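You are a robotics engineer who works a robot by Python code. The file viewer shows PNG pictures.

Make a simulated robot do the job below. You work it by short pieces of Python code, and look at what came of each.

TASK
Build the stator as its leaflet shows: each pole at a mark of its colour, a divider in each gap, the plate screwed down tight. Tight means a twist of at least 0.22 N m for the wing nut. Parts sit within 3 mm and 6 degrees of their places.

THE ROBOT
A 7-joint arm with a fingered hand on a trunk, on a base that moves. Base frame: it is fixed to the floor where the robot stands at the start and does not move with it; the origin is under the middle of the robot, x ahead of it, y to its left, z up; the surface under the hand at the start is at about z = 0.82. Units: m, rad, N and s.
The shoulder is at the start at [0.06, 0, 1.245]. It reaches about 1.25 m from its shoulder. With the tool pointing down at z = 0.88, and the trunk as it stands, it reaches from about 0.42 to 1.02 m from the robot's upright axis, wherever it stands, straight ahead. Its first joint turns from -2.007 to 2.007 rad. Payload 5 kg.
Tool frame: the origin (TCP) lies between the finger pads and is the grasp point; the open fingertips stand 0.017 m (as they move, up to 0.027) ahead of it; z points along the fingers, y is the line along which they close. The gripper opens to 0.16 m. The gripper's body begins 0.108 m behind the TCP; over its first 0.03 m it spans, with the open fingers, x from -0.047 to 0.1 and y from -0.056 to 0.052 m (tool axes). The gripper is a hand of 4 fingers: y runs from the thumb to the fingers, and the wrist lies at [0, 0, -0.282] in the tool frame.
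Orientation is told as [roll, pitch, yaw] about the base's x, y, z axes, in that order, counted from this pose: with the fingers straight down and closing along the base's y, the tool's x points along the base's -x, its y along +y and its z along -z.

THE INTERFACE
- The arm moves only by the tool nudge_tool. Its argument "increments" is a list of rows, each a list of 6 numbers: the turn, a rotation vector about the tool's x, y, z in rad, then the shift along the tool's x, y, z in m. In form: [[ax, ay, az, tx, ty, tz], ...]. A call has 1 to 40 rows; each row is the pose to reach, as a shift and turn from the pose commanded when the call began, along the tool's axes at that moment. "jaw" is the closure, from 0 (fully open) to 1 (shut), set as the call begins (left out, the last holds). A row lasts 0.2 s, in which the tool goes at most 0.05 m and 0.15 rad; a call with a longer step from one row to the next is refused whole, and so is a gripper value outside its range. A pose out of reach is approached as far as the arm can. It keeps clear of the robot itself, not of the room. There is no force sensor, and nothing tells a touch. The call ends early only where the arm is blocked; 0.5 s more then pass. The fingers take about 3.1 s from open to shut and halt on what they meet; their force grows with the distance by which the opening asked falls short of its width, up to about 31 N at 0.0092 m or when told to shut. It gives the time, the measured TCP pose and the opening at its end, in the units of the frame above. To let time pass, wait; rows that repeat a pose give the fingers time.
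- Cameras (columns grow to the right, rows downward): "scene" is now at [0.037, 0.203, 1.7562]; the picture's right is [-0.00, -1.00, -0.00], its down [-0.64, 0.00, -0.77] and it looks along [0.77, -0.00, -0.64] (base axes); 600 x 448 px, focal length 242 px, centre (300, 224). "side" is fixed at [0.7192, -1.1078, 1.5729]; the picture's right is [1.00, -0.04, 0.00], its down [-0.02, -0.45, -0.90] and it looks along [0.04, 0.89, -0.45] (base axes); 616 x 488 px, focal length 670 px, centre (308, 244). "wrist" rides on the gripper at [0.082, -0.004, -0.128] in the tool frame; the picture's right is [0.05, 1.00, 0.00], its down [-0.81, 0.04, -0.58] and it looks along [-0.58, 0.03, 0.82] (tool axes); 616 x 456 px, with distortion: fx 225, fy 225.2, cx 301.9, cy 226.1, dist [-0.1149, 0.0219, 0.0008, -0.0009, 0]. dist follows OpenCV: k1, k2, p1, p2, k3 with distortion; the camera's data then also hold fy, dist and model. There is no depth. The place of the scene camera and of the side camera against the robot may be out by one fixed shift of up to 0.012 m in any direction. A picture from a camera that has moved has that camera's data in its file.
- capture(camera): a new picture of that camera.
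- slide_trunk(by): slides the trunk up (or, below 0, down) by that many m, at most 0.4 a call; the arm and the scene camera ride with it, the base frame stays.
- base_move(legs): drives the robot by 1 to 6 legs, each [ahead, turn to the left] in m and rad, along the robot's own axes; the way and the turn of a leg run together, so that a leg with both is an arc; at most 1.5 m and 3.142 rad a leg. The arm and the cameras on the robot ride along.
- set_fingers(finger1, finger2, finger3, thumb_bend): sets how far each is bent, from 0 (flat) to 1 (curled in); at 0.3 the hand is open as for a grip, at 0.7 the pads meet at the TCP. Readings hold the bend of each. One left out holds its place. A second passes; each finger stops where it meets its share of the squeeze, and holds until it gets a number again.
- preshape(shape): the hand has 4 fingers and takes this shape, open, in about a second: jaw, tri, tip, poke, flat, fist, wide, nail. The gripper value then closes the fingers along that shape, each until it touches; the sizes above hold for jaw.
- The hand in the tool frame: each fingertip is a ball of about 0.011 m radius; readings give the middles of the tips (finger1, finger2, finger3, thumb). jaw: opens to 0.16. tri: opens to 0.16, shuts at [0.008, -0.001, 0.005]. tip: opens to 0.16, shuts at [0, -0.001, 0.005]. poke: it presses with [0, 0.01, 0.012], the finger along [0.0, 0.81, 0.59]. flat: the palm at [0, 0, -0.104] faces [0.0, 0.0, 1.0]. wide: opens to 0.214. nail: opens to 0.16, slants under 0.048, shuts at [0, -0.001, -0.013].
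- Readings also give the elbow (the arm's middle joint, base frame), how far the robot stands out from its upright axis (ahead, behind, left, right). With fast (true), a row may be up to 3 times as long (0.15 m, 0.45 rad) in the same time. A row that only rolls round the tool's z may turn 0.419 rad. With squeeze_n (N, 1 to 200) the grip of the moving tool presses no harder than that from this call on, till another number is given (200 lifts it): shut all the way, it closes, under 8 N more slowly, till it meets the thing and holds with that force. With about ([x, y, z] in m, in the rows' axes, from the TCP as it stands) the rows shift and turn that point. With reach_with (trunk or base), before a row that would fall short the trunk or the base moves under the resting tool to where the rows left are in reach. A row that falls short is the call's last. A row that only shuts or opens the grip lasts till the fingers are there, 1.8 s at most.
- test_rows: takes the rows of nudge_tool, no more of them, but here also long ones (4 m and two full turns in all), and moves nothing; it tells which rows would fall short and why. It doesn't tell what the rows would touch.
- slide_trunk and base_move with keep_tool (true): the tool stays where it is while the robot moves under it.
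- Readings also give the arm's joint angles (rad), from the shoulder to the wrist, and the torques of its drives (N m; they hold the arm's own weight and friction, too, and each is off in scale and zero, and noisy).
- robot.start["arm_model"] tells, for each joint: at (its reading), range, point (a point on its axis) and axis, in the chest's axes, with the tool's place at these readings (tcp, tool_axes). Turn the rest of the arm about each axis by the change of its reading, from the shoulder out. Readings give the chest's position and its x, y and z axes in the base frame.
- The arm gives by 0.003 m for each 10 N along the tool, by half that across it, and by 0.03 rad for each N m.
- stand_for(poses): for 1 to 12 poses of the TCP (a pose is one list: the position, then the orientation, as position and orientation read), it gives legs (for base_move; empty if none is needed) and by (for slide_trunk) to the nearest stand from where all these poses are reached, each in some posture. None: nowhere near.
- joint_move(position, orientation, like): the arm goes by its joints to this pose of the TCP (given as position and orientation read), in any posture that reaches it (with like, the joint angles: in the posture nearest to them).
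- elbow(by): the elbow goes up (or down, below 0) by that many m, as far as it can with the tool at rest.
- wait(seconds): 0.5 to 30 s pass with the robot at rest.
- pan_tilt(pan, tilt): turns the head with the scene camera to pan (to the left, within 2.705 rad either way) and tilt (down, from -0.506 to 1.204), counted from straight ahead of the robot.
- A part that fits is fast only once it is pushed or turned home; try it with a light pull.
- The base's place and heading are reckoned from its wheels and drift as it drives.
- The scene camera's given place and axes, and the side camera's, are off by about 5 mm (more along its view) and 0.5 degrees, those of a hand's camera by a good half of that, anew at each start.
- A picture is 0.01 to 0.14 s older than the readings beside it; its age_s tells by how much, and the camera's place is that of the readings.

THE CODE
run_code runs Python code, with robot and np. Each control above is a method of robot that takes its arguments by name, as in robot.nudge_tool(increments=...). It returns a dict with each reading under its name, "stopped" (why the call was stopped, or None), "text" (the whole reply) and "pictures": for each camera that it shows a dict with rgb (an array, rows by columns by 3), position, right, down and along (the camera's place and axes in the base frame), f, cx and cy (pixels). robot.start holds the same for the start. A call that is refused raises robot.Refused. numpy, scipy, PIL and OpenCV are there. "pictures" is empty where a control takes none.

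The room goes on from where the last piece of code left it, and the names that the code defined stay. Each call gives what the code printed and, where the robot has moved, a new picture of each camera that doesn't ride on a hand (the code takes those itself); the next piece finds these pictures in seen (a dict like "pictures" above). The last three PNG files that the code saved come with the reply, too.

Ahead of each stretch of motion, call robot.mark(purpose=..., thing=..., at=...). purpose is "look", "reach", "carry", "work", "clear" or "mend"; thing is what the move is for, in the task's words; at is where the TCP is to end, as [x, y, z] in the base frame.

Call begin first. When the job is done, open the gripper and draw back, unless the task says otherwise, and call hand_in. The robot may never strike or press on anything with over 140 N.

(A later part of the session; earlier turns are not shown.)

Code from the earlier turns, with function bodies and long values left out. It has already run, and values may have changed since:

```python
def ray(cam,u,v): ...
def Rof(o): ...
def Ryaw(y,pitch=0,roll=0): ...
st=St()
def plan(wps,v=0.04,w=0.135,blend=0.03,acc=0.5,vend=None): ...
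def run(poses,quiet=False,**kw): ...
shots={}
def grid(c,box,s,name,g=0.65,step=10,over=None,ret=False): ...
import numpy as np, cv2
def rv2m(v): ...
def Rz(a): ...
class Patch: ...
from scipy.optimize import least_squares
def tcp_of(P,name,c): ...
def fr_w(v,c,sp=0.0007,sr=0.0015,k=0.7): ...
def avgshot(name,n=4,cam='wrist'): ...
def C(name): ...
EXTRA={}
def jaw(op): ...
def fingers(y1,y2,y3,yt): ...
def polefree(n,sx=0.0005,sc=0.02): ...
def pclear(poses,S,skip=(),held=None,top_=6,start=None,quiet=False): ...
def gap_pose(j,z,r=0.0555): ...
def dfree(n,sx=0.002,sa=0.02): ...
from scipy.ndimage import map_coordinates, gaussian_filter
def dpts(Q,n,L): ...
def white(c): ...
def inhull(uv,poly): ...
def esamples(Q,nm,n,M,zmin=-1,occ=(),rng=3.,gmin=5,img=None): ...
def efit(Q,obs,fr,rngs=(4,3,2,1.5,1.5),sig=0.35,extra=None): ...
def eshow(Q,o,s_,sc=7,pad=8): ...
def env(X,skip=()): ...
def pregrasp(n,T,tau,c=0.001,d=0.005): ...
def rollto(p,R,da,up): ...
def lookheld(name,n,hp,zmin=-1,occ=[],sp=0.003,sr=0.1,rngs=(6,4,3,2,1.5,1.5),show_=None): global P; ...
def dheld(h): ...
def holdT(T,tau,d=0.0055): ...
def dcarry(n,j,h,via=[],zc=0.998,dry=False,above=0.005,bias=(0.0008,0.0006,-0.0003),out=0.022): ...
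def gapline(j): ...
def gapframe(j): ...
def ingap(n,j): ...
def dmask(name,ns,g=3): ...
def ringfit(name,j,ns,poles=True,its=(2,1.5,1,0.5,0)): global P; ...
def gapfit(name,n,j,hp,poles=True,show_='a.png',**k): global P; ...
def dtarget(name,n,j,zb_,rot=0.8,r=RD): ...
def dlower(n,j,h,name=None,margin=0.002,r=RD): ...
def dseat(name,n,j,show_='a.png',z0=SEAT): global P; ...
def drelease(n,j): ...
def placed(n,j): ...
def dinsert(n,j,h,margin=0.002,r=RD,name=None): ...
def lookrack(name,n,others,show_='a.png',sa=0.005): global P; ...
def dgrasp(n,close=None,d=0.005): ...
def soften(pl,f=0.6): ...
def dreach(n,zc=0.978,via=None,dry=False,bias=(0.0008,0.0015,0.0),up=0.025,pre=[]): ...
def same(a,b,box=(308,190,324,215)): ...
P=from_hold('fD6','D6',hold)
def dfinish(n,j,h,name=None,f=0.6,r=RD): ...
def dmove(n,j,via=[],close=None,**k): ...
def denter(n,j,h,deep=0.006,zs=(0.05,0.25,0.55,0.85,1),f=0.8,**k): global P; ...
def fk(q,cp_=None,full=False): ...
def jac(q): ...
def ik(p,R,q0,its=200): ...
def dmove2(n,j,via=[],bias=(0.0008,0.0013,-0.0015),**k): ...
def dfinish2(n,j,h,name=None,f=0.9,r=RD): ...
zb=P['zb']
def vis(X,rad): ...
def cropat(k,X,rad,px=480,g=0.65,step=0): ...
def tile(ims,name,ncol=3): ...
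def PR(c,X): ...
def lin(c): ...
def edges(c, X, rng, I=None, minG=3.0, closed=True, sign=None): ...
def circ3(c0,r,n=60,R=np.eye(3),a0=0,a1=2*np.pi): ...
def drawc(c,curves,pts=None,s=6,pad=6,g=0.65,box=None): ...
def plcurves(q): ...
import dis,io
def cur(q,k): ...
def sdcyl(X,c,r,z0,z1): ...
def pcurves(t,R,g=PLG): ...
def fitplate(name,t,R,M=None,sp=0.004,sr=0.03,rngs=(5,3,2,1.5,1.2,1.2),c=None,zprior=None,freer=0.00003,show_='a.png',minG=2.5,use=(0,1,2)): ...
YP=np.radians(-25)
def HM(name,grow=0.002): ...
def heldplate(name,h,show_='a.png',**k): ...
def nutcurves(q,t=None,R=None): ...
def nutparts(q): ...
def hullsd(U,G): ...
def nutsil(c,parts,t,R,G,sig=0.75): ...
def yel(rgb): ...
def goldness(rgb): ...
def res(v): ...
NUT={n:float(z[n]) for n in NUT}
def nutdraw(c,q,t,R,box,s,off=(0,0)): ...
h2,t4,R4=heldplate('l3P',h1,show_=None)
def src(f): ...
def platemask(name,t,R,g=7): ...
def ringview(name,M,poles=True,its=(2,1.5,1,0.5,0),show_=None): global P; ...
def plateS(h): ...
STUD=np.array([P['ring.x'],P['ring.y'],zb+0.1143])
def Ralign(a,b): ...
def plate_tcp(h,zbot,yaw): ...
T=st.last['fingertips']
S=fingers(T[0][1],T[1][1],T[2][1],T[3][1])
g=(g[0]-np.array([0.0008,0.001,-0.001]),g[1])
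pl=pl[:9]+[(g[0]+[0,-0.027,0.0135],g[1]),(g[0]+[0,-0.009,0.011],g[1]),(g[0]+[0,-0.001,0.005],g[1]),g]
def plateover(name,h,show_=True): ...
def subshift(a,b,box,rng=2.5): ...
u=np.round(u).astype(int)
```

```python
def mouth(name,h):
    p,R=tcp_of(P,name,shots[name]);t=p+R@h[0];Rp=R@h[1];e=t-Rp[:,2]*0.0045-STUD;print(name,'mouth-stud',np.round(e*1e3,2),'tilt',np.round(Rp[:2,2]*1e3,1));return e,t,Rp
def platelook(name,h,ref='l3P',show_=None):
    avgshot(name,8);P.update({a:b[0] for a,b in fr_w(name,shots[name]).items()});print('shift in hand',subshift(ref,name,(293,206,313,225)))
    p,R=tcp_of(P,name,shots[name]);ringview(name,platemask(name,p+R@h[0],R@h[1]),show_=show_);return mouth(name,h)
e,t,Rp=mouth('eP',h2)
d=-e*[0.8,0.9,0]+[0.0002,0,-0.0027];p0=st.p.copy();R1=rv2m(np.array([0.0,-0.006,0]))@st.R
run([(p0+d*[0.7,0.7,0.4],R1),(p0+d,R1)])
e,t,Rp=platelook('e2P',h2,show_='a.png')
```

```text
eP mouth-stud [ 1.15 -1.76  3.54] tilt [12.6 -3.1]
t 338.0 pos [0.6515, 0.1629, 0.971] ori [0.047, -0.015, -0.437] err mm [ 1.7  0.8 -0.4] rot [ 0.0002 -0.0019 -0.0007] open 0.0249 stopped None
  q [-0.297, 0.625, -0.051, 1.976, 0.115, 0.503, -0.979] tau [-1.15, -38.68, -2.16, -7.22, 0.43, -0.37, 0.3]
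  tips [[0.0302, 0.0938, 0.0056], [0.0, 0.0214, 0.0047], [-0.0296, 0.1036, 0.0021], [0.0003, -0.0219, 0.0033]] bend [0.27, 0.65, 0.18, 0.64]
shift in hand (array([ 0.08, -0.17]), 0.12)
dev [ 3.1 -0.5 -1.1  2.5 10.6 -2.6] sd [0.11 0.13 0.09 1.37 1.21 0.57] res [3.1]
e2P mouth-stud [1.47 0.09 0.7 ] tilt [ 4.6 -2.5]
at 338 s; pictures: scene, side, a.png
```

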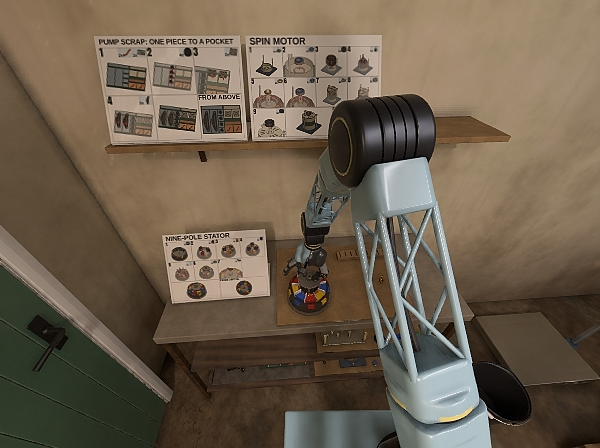

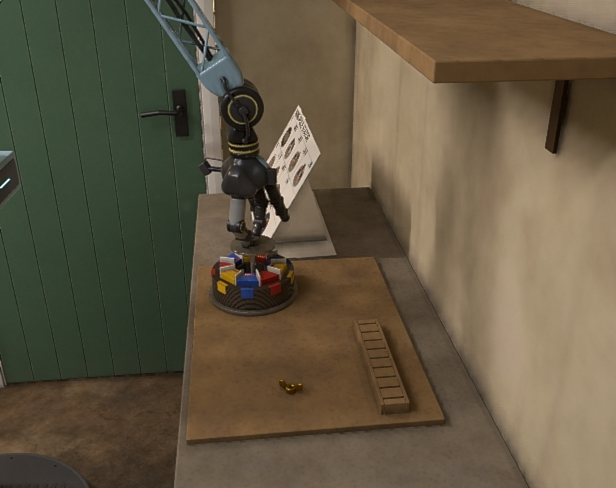

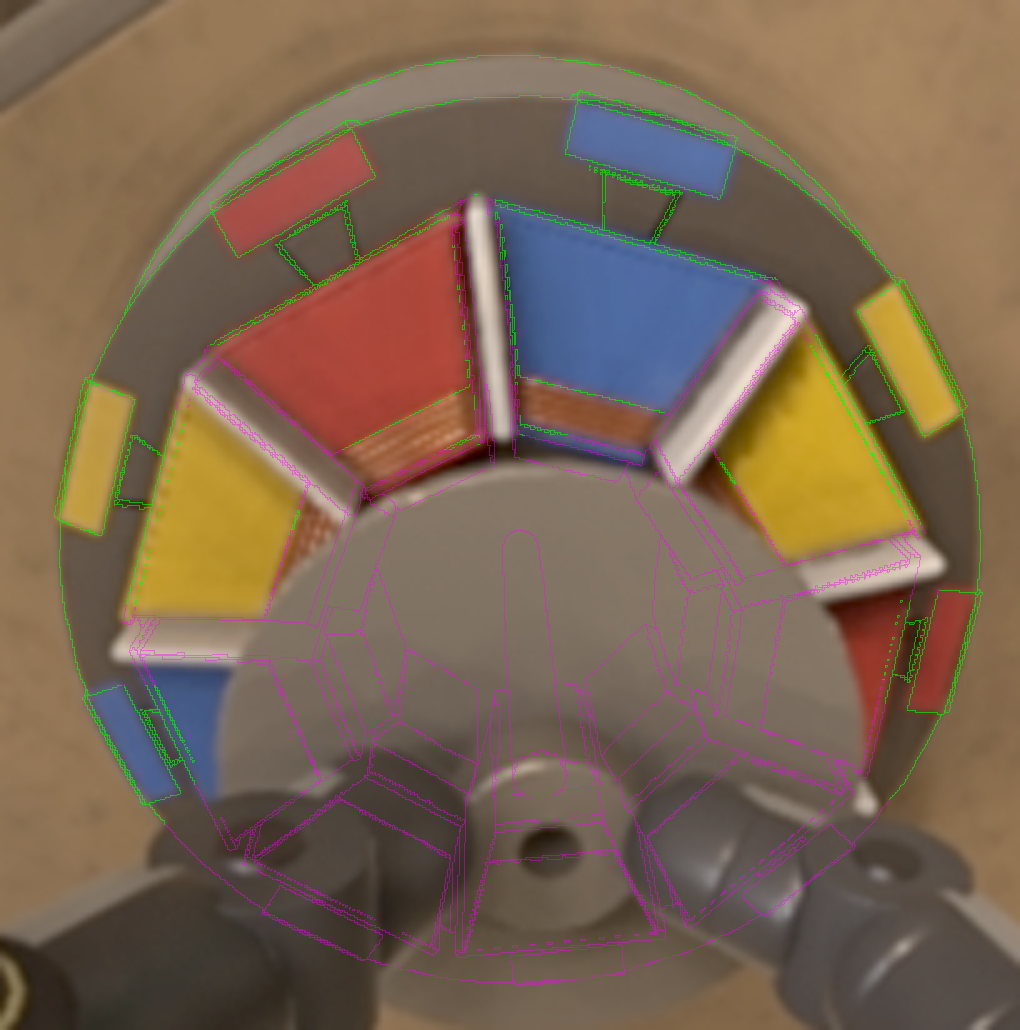

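```python
p0=st.p.copy();run([(p0+np.array(d)*1e-3,st.R) for d in ((-0.6,0,-0.6),(-1.1,0,-1.6),(-1.5,0,-2.8),(-1.6,0,-4.2))])
e,t,Rp=platelook('fP',h2)
```

```text
t 339.2 pos [0.6502, 0.1636, 0.9672] ori [0.047, -0.015, -0.437] err mm [2.  1.5 0. ] rot [ 0.0002 -0.0019 -0.0007] open 0.0249 stopped None
  q [-0.297, 0.628, -0.049, 1.979, 0.117, 0.494, -0.977] tau [-2.06, -37.85, -2.46, -8.01, 0.46, -0.69, 0.34]
  tips [[0.0302, 0.0938, 0.0056], [0.0, 0.0214, 0.0047], [-0.0296, 0.1036, 0.0021], [0.0003, -0.0219, 0.0033]] bend [0.27, 0.65, 0.18, 0.64]
shift in hand (array([ 0.05, -0.17]), 0.11)
dev [ 2.5 -0.2 -0.7  4.4  9.9 -2.6] sd [0.11 0.13 0.09 1.37 1.24 0.53] res [2.9]
fP mouth-stud [-0.74  0.51 -3.05] tilt [ 3.9 -4.4]
at 339 s; pictures: scene, side
```

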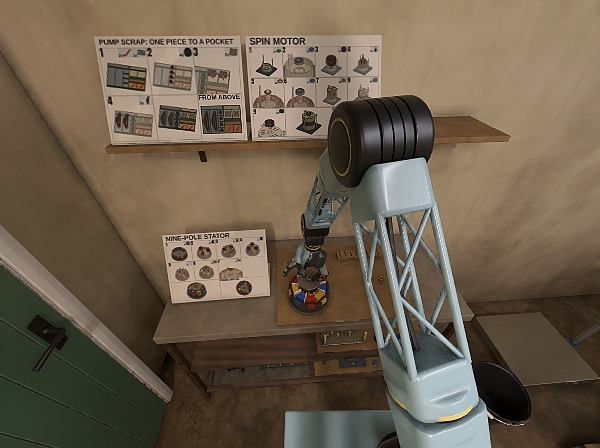

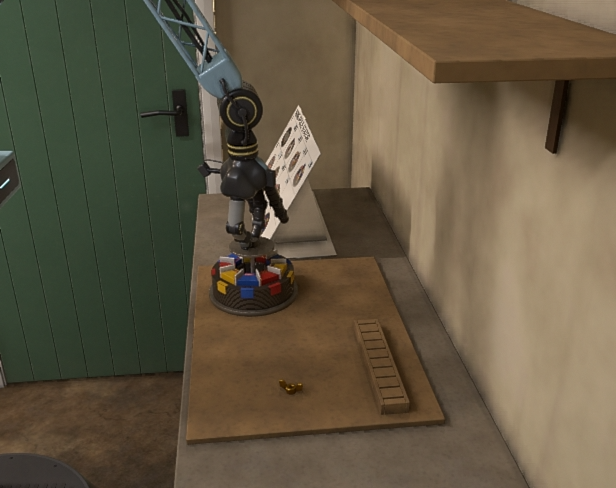

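```python
p0=st.p.copy();run([(p0+np.array(d)*1e-3,st.R) for d in ((0.2,-0.2,-2.5),(0.4,-0.3,-5.5),(0.4,-0.3,-8))])
e,t,Rp=platelook('f2P',h2)
tile([np.array(grid(shots[k_],(273,185,333,240),10,None,step=0,ret=True)) for k_ in ('fP','f2P')],'a.png',2)
```

```text
t 340.0 pos [0.6502, 0.1622, 0.9577] ori [0.047, -0.015, -0.437] err mm [ 1.6  0.4 -1.5] rot [ 0.0002 -0.0019 -0.0007] open 0.0249 stopped None
  q [-0.293, 0.644, -0.045, 1.979, 0.117, 0.48, -0.979] tau [-1.21, -38.88, -2.65, -6.84, 0.49, -0.5, 0.3]
  tips [[0.0302, 0.0938, 0.0056], [0.0, 0.0214, 0.0047], [-0.0296, 0.1036, 0.0021], [0.0003, -0.0219, 0.0033]] bend [0.27, 0.65, 0.18, 0.64]
shift in hand (array([ 0.09, -0.08]), 0.15)
dev [ 2.4  0.4 -1.9  2.6 10.7 -2.1] sd [0.08 0.11 0.08 1.34 1.08 0.53] res [2.9]
f2P mouth-stud [ -0.42   0.72 -12.29] tilt [ 4.6 -2.6]
at 340 s; pictures: scene, side, a.png
```

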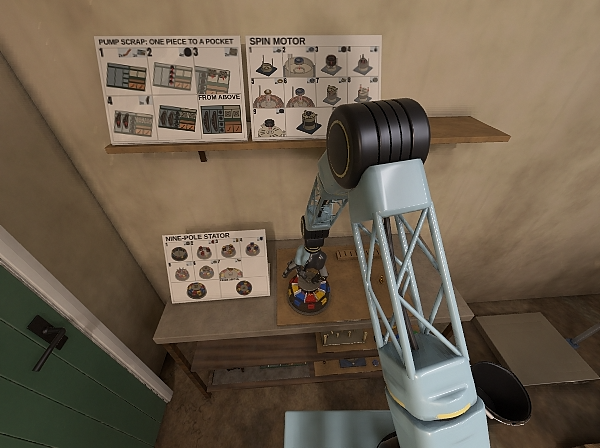

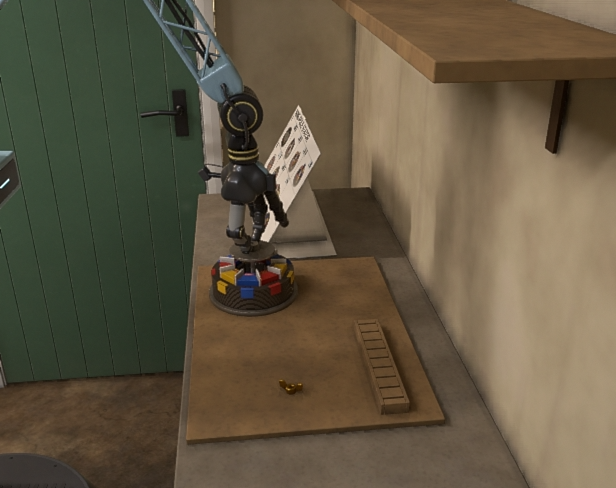

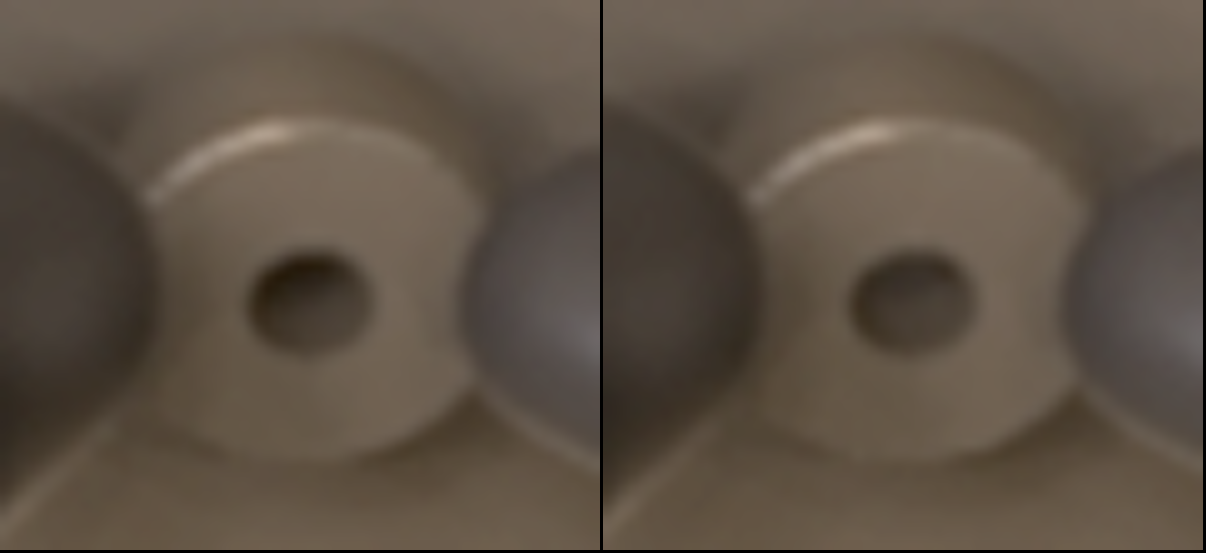

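```python
p0=st.p.copy();run([(p0+np.array(d)*1e-3,st.R) for d in ((0.1,-0.2,-4),(0.2,-0.4,-10.5),(0.2,-0.5,-16.5),(0.2,-0.5,-20.5),(0.2,-0.5,-23.0))])
e,t,Rp=platelook('f3P',h2,show_='b.png')
tile([np.array(grid(shots[k_],(263,175,343,255),8,None,step=0,ret=True)) for k_ in ('f2P','f3P')],'a.png',2)
```

```text
t 341.2 pos [0.6507, 0.1617, 0.9361] ori [0.047, -0.015, -0.437] err mm [ 1.9  0.4 -0.1] rot [ 0.0002 -0.0019 -0.0007] open 0.0248 stopped None
  q [-0.284, 0.681, -0.037, 1.977, 0.117, 0.443, -0.983] tau [-0.94, -35.82, -3.11, -5.52, 0.22, -0.47, 0.35]
  tips [[0.0302, 0.0938, 0.0056], [0.0, 0.0214, 0.0047], [-0.0296, 0.1036, 0.0021], [0.0003, -0.0219, 0.0033]] bend [0.27, 0.65, 0.18, 0.64]
shift in hand (array([1.28, 5.47]), 0.77)
dev [ 1.8 -0.4 -0.5  3.2  6.5 -2. ] sd [0.05 0.07 0.06 1.04 0.88 0.45] res [2.9]
f3P mouth-stud [ -0.7   -0.61 -33.94] tilt [ 0.5 -3.2]
at 341 s; pictures: scene, side, b.png, a.png
```

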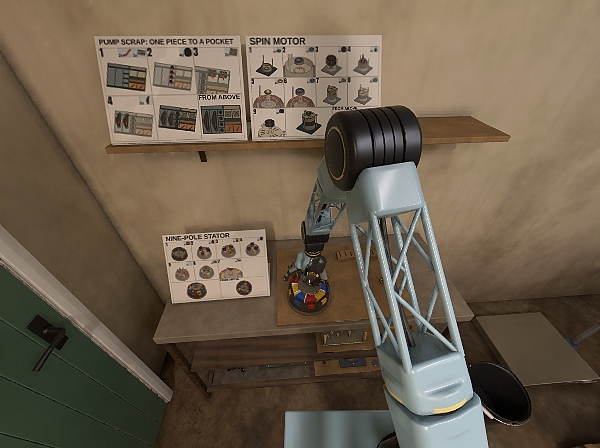

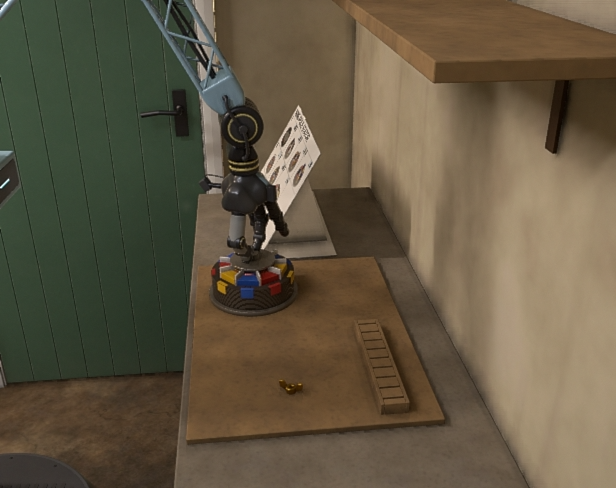

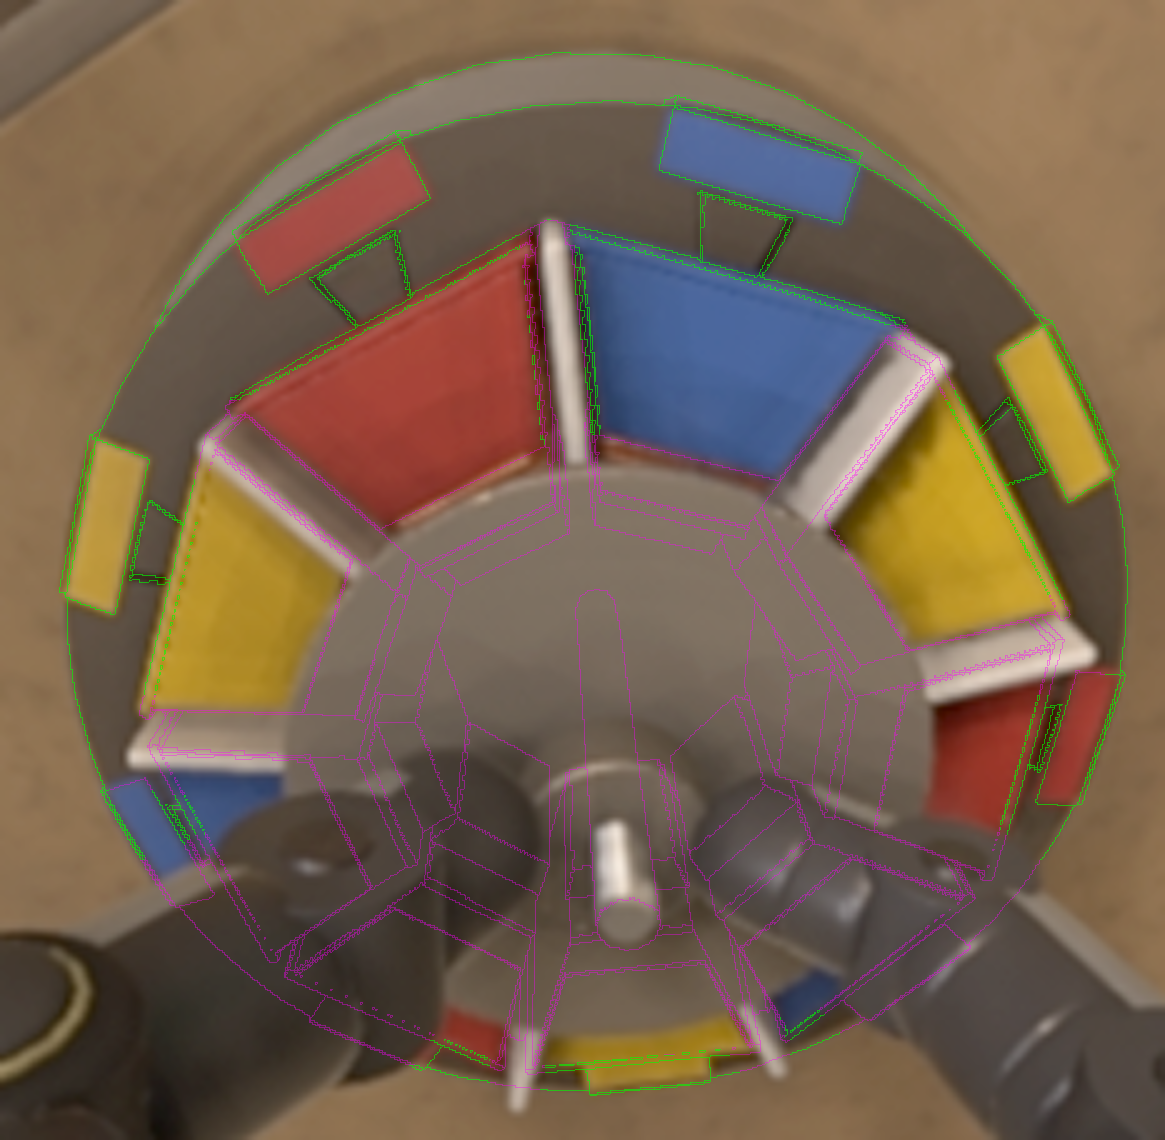

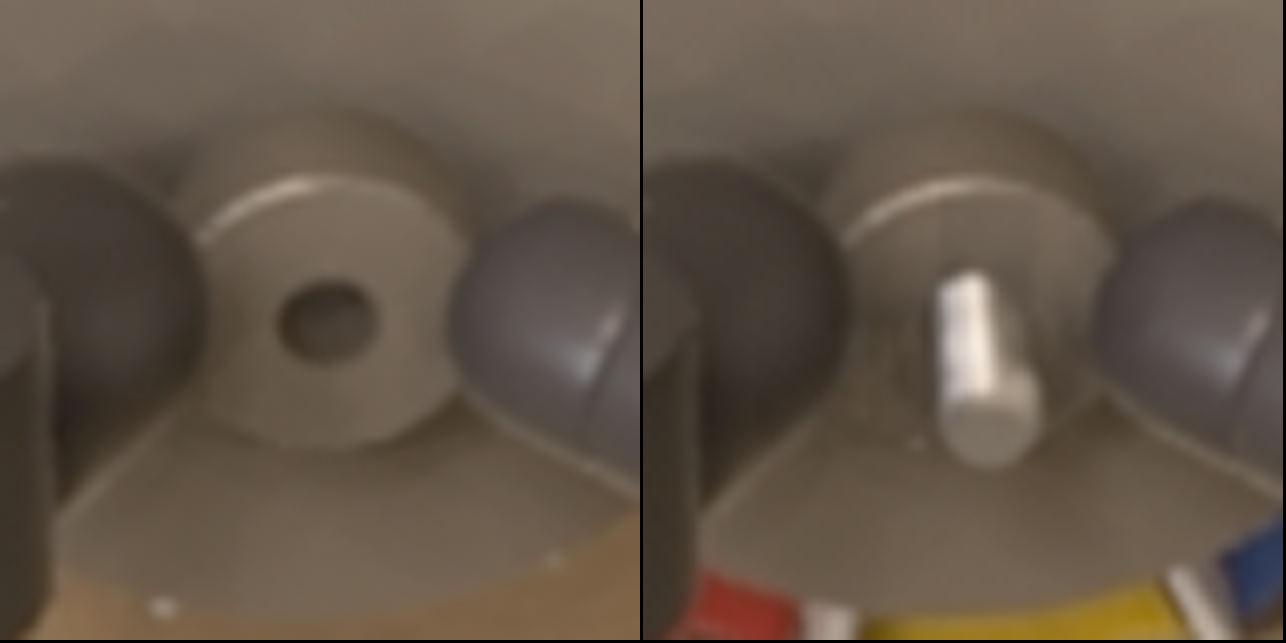

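```python
robot.mark(purpose='clear',thing='plate',at=[float(a) for a in st.p+[0,-0.01,0.045]])
p0=st.p.copy();R0=st.R.copy()
run([(p0+[0,0,0.0005],R0),(p0+[0,0,0.001],R0),(p0+[0,0,0.002],R0),(p0+[0,0,0.008],R0),(p0+[0,0,0.022],Ryaw(YP,0,0.03)),(p0+[0.001,-0.004,0.038],Ryaw(YP,0,0.01)),(p0+[0.002,-0.010,0.047],Ryaw(YP,0,0))],jaw=jaw(0.046))
avgshot('sP',8);P.update({a:b[0] for a,b in fr_w('sP',shots['sP']).items()})
PT=np.r_[STUD[:2],0.9200];ringview('sP',platemask('sP',PT,np.eye(3)),show_='b.png')
tq,Rq=fitplate('sP',PT,np.eye(3),HM('sP'),sr=0.02,minG=2.0,rngs=(3,2,1.5,1.2,1.2),use=(0,1))
```

```text
Traceback (most recent call last):
  File "code219", line 3, in <module>
    run([(p0+[0,0,0.0005],R0),(p0+[0,0,0.001],R0),(p0+[0,0,0.002],R0),(p0+[0,0,0.008],R0),(p0+[0,0,0.022],Ryaw(YP,0,0.03)),(p0+[0.001,-0.004,0.038],Ryaw(YP,0,0.01)),(p0+[0.002,-0.010,0.047],Ryaw(YP,0,0))],jaw=jaw(0.046))
    ~~~^^^^^^^^^^^^^^^^^^^^^^^^^^^^^^^^^^^^^^^^^^^^^^^^^^^^^^^^^^^^^^^^^^^^^^^^^^^^^^^^^^^^^^^^^^^^^^^^^^^^^^^^^^^^^^^^^^^^^^^^^^^^^^^^^^^^^^^^^^^^^^^^^^^^^^^^^^^^^^^^^^^^^^^^^^^^^^^^^^^^^^^^^^^^^^^^^^^^^^^^^^^^^^^^^^^^^
  File "code4", line 64, in run
    r=robot.nudge_tool(increments=rows_of(ch),**kw)
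Refused: row 5 steps farther than a row can; nothing moved
at 341 s; pictures: scene, side
```

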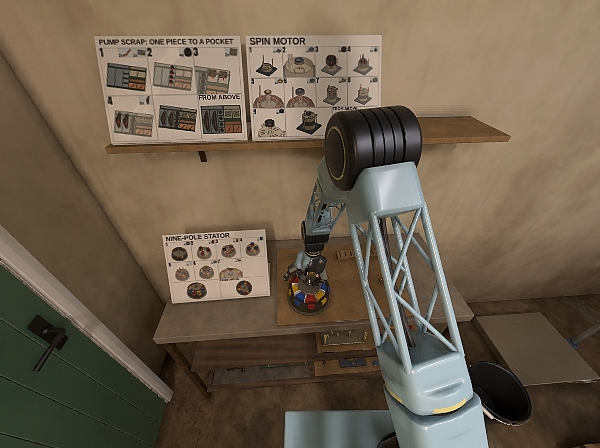

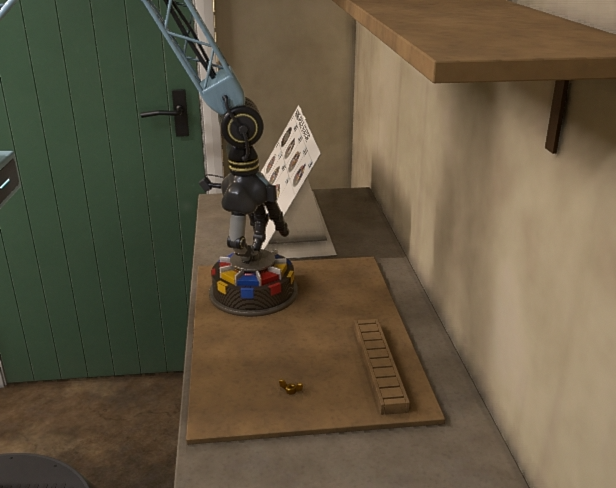

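```python
print(src(Ryaw));print(src(Rof))
R0=np.diag([-1.,1,-1])
print(np.round(Ryaw(YP,0,0.05),3),np.round(st.R,3))
import types
def gl(code):
    o=set(i.argval for i in dis.get_instructions(code) if i.opname=='LOAD_GLOBAL')
    for c_ in code.co_consts:
        if isinstance(c_,types.CodeType): o|=gl(c_)
    return o
use={}
fs=[(k,v) for k,v in globals().items() if isinstance(v,types.FunctionType) and v.__code__.co_filename.startswith(('code','<string'))]+[('Patch.'+k,v) for k,v in vars(Patch).items() if isinstance(v,types.FunctionType)]
for k,v in fs:
    for n in gl(v.__code__):
        if n in globals() and not callable(globals()[n]) and not isinstance(globals()[n],types.ModuleType): use.setdefault(n,[]).append(k)
print({n:(v if len(v)<4 else len(v)) for n,v in use.items()})
```

```text
Rof roll, pitch y build_list3 call1 return_value
Rot from_euler 'xyz' o call2 as_matrix call0 R0 @ return_value
[[-0.906  0.422  0.021]
 [ 0.423  0.905  0.045]
 [-0.     0.05  -0.999]] [[-0.906  0.422  0.032]
 [ 0.423  0.906  0.036]
 [-0.013  0.046 -0.999]]
{'S0': ['sp'], 'D0': ['dp'], 'R0': 4, 'st': 31, 'robot': 13, 'shots': 39, 'P2': ['rp'], 'CN_p': ['cam_of', 'dev'], 'CN_R': ['cam_of', 'dev'], 'MODELS': ['kind', 'faces_of'], 'POLES': ['near', '_env0'], 'CTX': ['mk', 'fitview'], 'PREF': ['normal', 'Patch.normal'], 'P': 54, 'GRIP': ['hand_spheres', 'carry_plan'], 'SHAPE': ['hand_spheres'], 'DIVS': ['env', '_env0'], 'ptc': ['toolyz'], 'Rtc': ['toolyz'], 'UG': ['grasp_pose', 'topc', 'hh'], 'views': ['fitview'], 'free': ['fitview'], 'x0': ['res'], 'D': ['res'], 'zb': ['res', 'plcurves', 'nutcurves'], 'cs': ['res'], 'vs': ['res'], 'sg': ['res'], 'names': ['res'], 'VZ': ['hold0'], 'VX': ['hold0'], 'BIAS': 4, 'ZPRE': ['carry_plan'], 'Rt': ['tc'], 'n_': ['tc'], 'cpt': ['tc'], 'ball': ['tc'],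 'tg_': ['tc'], 'nA': ['tri_geom'], 'nB': ['tri_geom'], 'RF': ['tri_geom'], 'RT': ['tri_geom'], 'dA': ['tri_geom'], 'SEATED': 6, 'MG': ['relfit'], 'HG': ['grasp_target', 'carry', 'sweep'], 'HC': ['carry'], 'SEAT': 4, 'SLOT': 4, 'g': ['pose'], 'Rg': ['pose'], 'KOF': ['polefree', 'ringfit'], 'INRACK': ['lookrack', 'dcarry'], 'CORN': ['esamples', 'eshow', 'dmask'], 'EXTRA': ['_env0'], 'PIV': ['rollto', 'dcarry'], 'DP': ['lookheld'], 'PTOP': 4, 'PLACED': ['ringfit', 'placed', 'ringview'], 'RD': ['dseat'], 'OPEN': ['drelease', 'dfinish', 'dfinish2'], 'TOPEN': ['dreach', 'dgrasp'], 'TAU': ['dreach', 'dgrasp'], 'CLOSE': ['dgrasp'], 'am': ['fk'], 'TNOM': ['dmove2'], 'PXO': ['edges', 'drawc'], 'PLG': ['fitplate'], 'STUD': ['plate_tcp', 'plateover', 'mouth']}
at 341 s; pictures: none, as the robot has not moved
```

```python
robot.mark(purpose='clear',thing='plate',at=[float(a) for a in st.p+[0.002,-0.01,0.047]])
p0=st.p.copy();Ra=st.R.copy()
run([(p0+[0,0,0.0005],Ra),(p0+[0,0,0.001],Ra),(p0+[0,0,0.002],Ra),(p0+[0,0,0.008],Ra),(p0+[0,0,0.022],Ryaw(YP,0,0.03)),(p0+[0.001,-0.004,0.038],Ryaw(YP,0,0.01)),(p0+[0.002,-0.010,0.047],Ryaw(YP,0,0))],jaw=jaw(0.046))
avgshot('sP',8);P.update({a:b[0] for a,b in fr_w('sP',shots['sP']).items()})
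PT=np.r_[STUD[:2],0.9200];ringview('sP',platemask('sP',PT,np.eye(3)),show_='b.png')
tq,Rq=fitplate('sP',PT,np.eye(3),HM('sP'),sr=0.02,minG=2.0,rngs=(3,2,1.5,1.2,1.2),use=(0,1))
```

```text
t 344.1 pos [0.6525, 0.152, 0.9826] ori [0.002, 0.0, -0.436] err mm [ 1.7  0.7 -0.6] rot [ 0.0018 -0.0008  0.0003] open 0.0458 stopped None
  q [-0.307, 0.616, -0.072, 1.948, 0.08, 0.576, -0.953] tau [-1.63, -37.27, -2.11, -7.83, 0.4, -0.38, 0.32]
  tips [[0.0301, 0.1253, -0.0159], [-0.0001, 0.0334, 0.0063], [-0.03, 0.1238, -0.0137], [-0.0002, -0.0364, 0.0043]] bend [0.01, 0.59, 0.01, 0.58]
dev [ 3.   0.9 -0.2  2.2  7.8 -2.3] sd [0.13 0.17 0.09 1.55 1.22 0.55] res [3.2]
sP plate [650.43 162.48 922.08] axis [-6.8 -1.8] sd [0.08 0.05 0.22 3.64 4.31 0.03] n [132, 44, 0] med [0.19, 0.24, None]
at 344 s; pictures: scene, side, b.png, a.png
```

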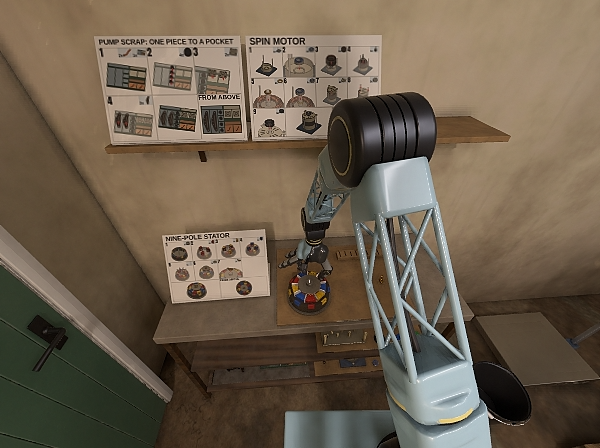

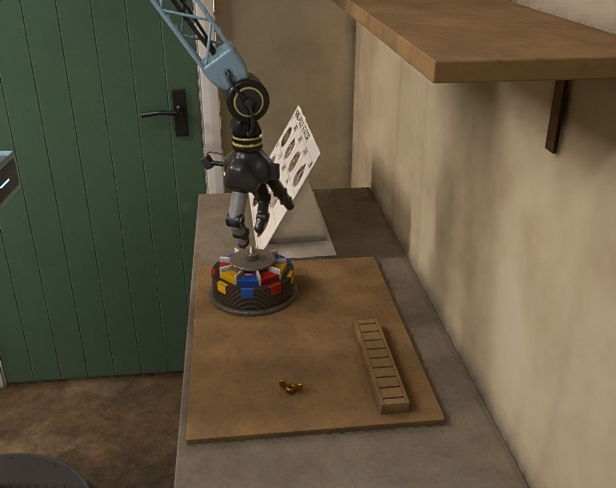

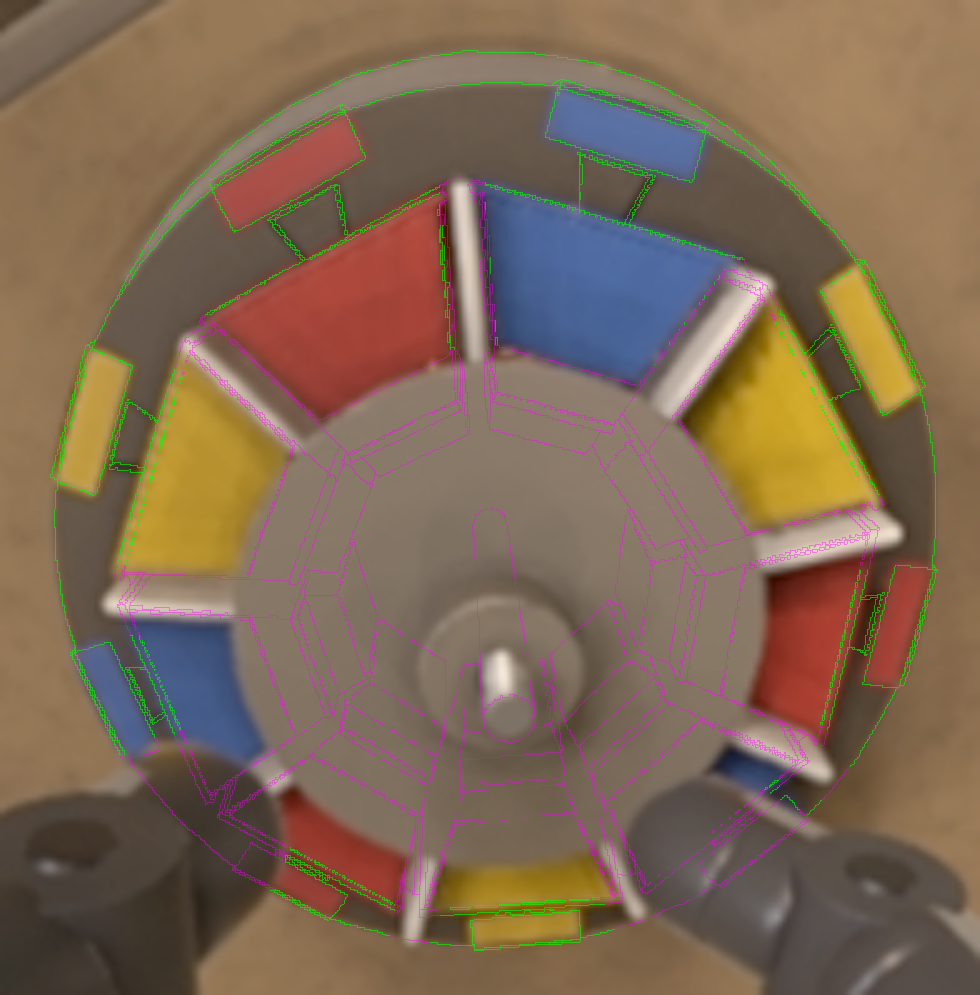

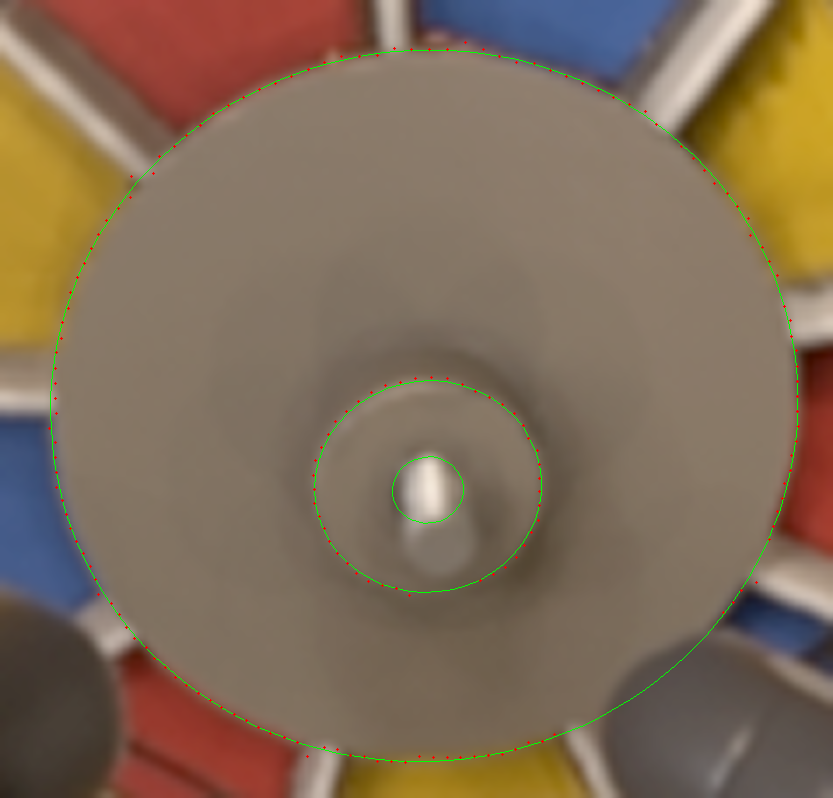

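```python
PC=PT.copy();EXTRA['plate']=lambda X:np.minimum(sdcyl(X,PT,0.0478,0.915,0.9202),sdcyl(X,PT,0.0138,0.915,0.9342))
NC=np.array([NUT['x'],NUT['y'],zb]);YN=NUT['a'];RN=Ryaw(YN,0,0)
goal=(NC+[0,0,0.043]-np.array([0.0012,0.0,-0.001]),RN)
pl=plan([(np.array([0.668,0.07,0.983]),st.R),(np.array([0.708,-0.10,0.945]),RN),(goal[0]+[0,0.004,0.022],RN),goal],v=0.034,acc=0.4)
for S_ in (fingers(0.12,0.091,0.12,-0.093),fingers(0.12,0.027,0.12,-0.029)): m=pclear(pl[1:],S_,start=pl[0])
print(len(pl))
robot.mark(purpose='reach',thing='wing nut',at=[float(a) for a in NC+[0,0,0.012]])
st.last=robot.preshape(shape='nail');print(st.last['fingertips'])
run(pl+[pl[-1]]*max(0,12-len(pl)),jaw=jaw(0.030));st.yaw=YN
avgshot('gN',10);P.update({a:b[0] for a,b in fr_w('gN',shots['gN']).items()});avgshot('side10',10,'side')
c=C('gN');u=PR(c,[NC+[0,0,0.01]])[0].astype(int)
tile([np.array(grid(c,(200,120,420,300),6,None,step=0,ret=True))],'a.png',1)
tile([nutdraw(c,NUT,NC,Rz(NUT['a']),(u[0]-35,u[1]-35,u[0]+35,u[1]+35),11),np.array(grid(shots['side10'],(250,325,330,405),10,None,step=0,ret=True))],'b.png',2)
```

```text
clear: f1-board 28.0@11, f2-board 28.0@11, f3-board 28.0@11, th-board 28.0@11, f1-D3 34.5@5, f1-plate 35.0@4 | rows 12
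clear: f2-nut 3.0@11, th-nut 4.3@11, f2-stud 16.5@0, f1-board 28.0@11, f2-board 28.0@11, f3-board 28.0@11 | rows 12
13
[[0.0301, 0.1253, -0.0159], [0.0003, 0.0894, 0.0066], [-0.03, 0.1238, -0.0137], [0.0001, -0.0912, 0.0053]]
t 348.1 pos [0.7253, -0.1737, 0.8781] ori [0.0, 0.001, -0.366] err mm [ 1.3  2.1 -1.4] rot [0.0004 0.0009 0.0029] open 0.0306 stopped None
  q [0.232, 0.876, -0.033, 1.719, 0.047, 0.548, -1.499] tau [-1.13, -45.15, -2.7, -6.3, 0.33, -0.47, 0.28]
  tips [[0.0297, 0.1203, -0.0107], [0.0, 0.0247, -0.0126], [-0.0303, 0.1207, -0.0107], [0.0, -0.0277, -0.0136]] bend [0.04, 0.68, 0.04, 0.52]
at 348 s; pictures: scene, side, a.png, b.png
```

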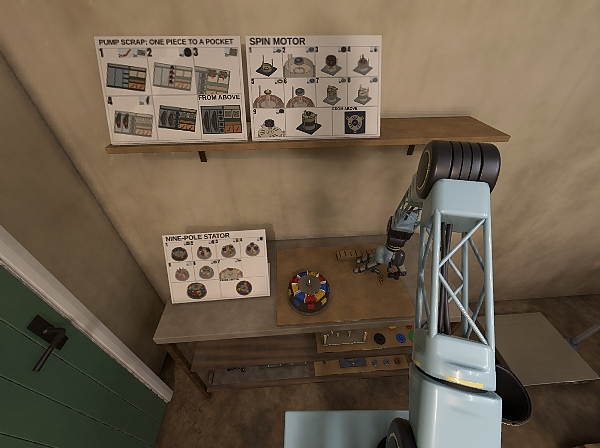

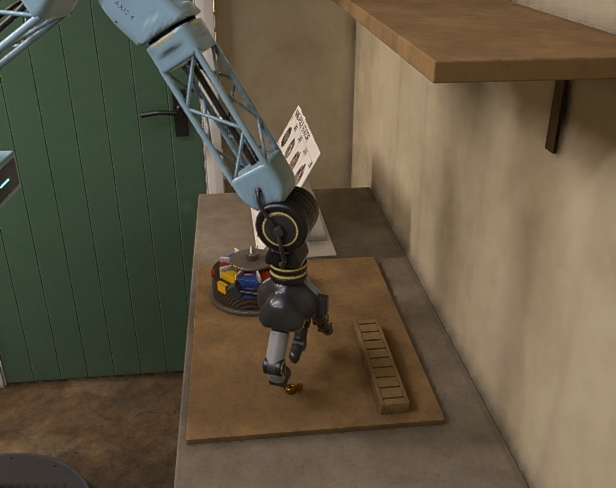

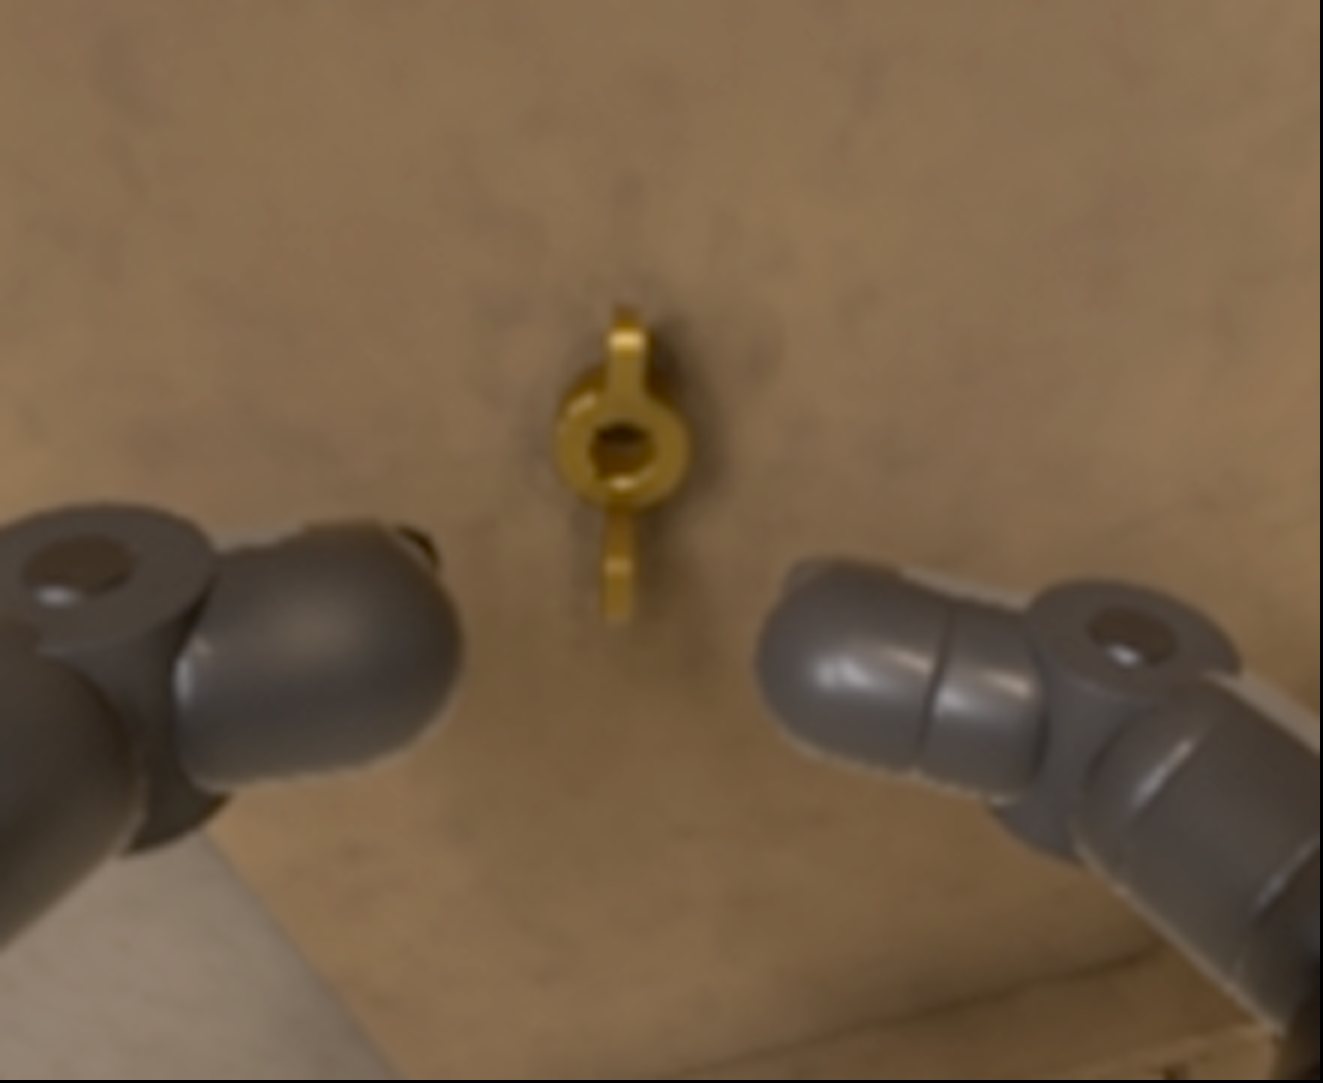

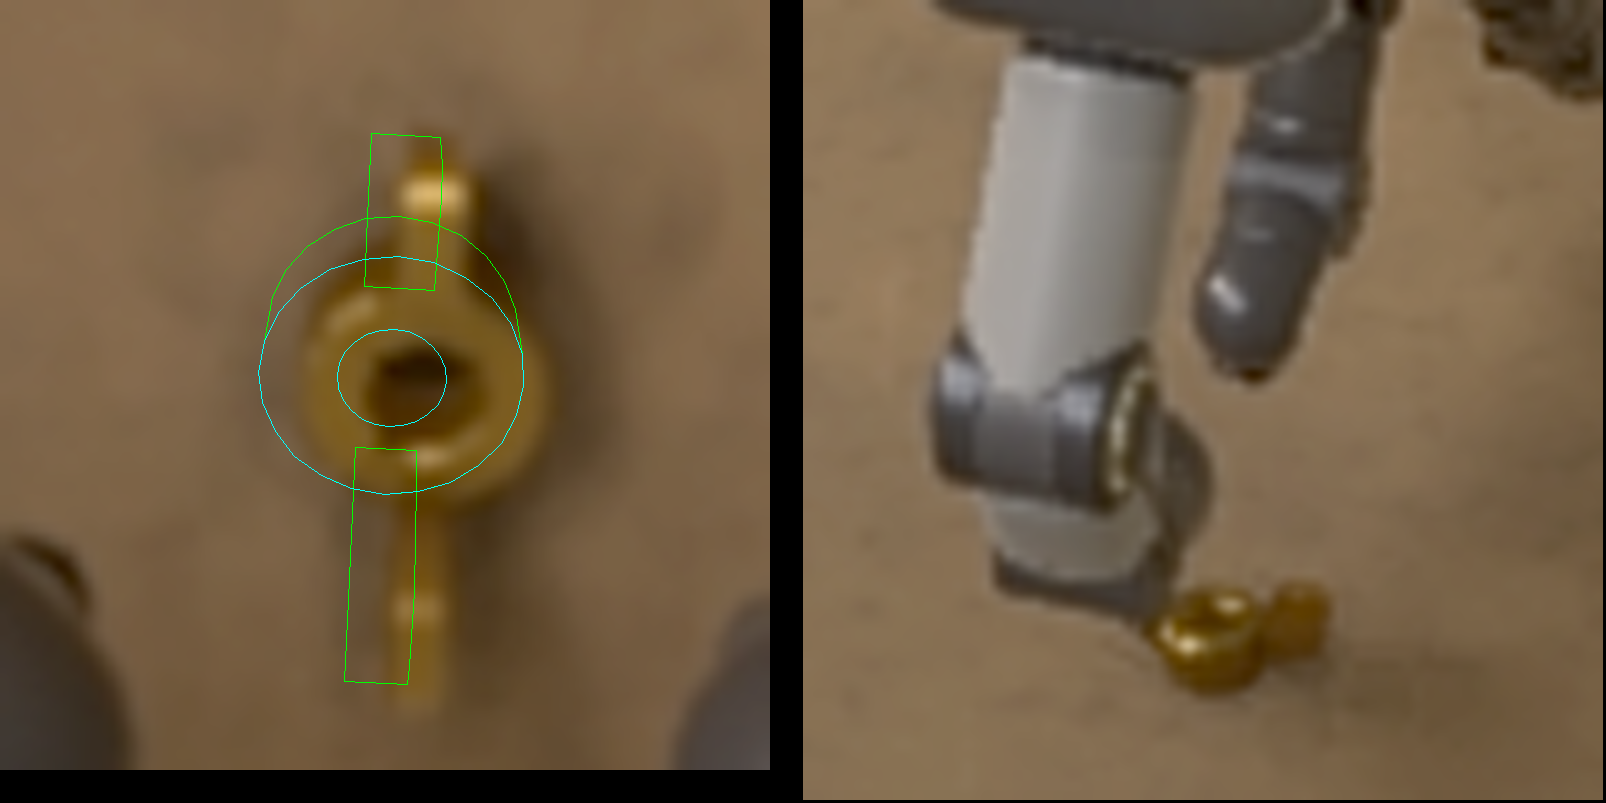

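```python
c=C('gN');p,R=tcp_of(P,'gN',shots['gN']);print('tcp',p,'above board',p[2]-zb)
def toolpt(name,u,v,axis,val):
    c=C(name);p,R=tcp_of(P,name,shots[name]);r=ray(c,u,v);r=np.array(r[1] if isinstance(r,tuple) else r).ravel();o=(np.array(c['position'])-p)@R;d=r@R;return o+d*(val-o[axis])/d[axis]
tile([np.array(grid(c,(235,195,290,260),13,None,g=0.5,step=5,ret=True)),np.array(grid(c,(315,200,370,265),13,None,g=0.5,step=5,ret=True))],'a.png',2)
tile([np.array(grid(c,(282,162,327,232),15,None,g=0.6,step=5,ret=True))],'b.png',1)
for nm,(u_,v_) in dict(thnail=(273.3,213),thnail_top=(267,207.5),thball=(277.3,229),fnail=(331,216),fnail_top=(335,213.3),fball=(326,230)).items():
    print(nm,[np.round(toolpt('gN',u_,v_,0,x)*1e3,1).tolist() for x in (0,0.004,0.007)])
```

```text
tcp [ 0.725  -0.1744  0.8785] above board 0.0429346003438793
thnail [[0.0, -19.4, 2.2], [4.0, -18.6, -4.0], [7.0, -18.1, -8.7]]
thnail_top [[0.0, -24.5, 9.1], [4.0, -23.6, 2.5], [7.0, -22.8, -2.5]]
thball [[0.0, -15.0, -15.9], [4.0, -14.5, -21.3], [7.0, -14.1, -25.3]]
fnail [[0.0, 20.2, 1.8], [4.0, 19.0, -4.5], [7.0, 18.1, -9.2]]
fnail_top [[0.0, 23.4, 5.5], [4.0, 22.1, -0.9], [7.0, 21.1, -5.7]]
fball [[0.0, 15.3, -14.7], [4.0, 14.3, -20.1], [7.0, 13.6, -24.2]]
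at 348 s; pictures: a.png, b.png
```

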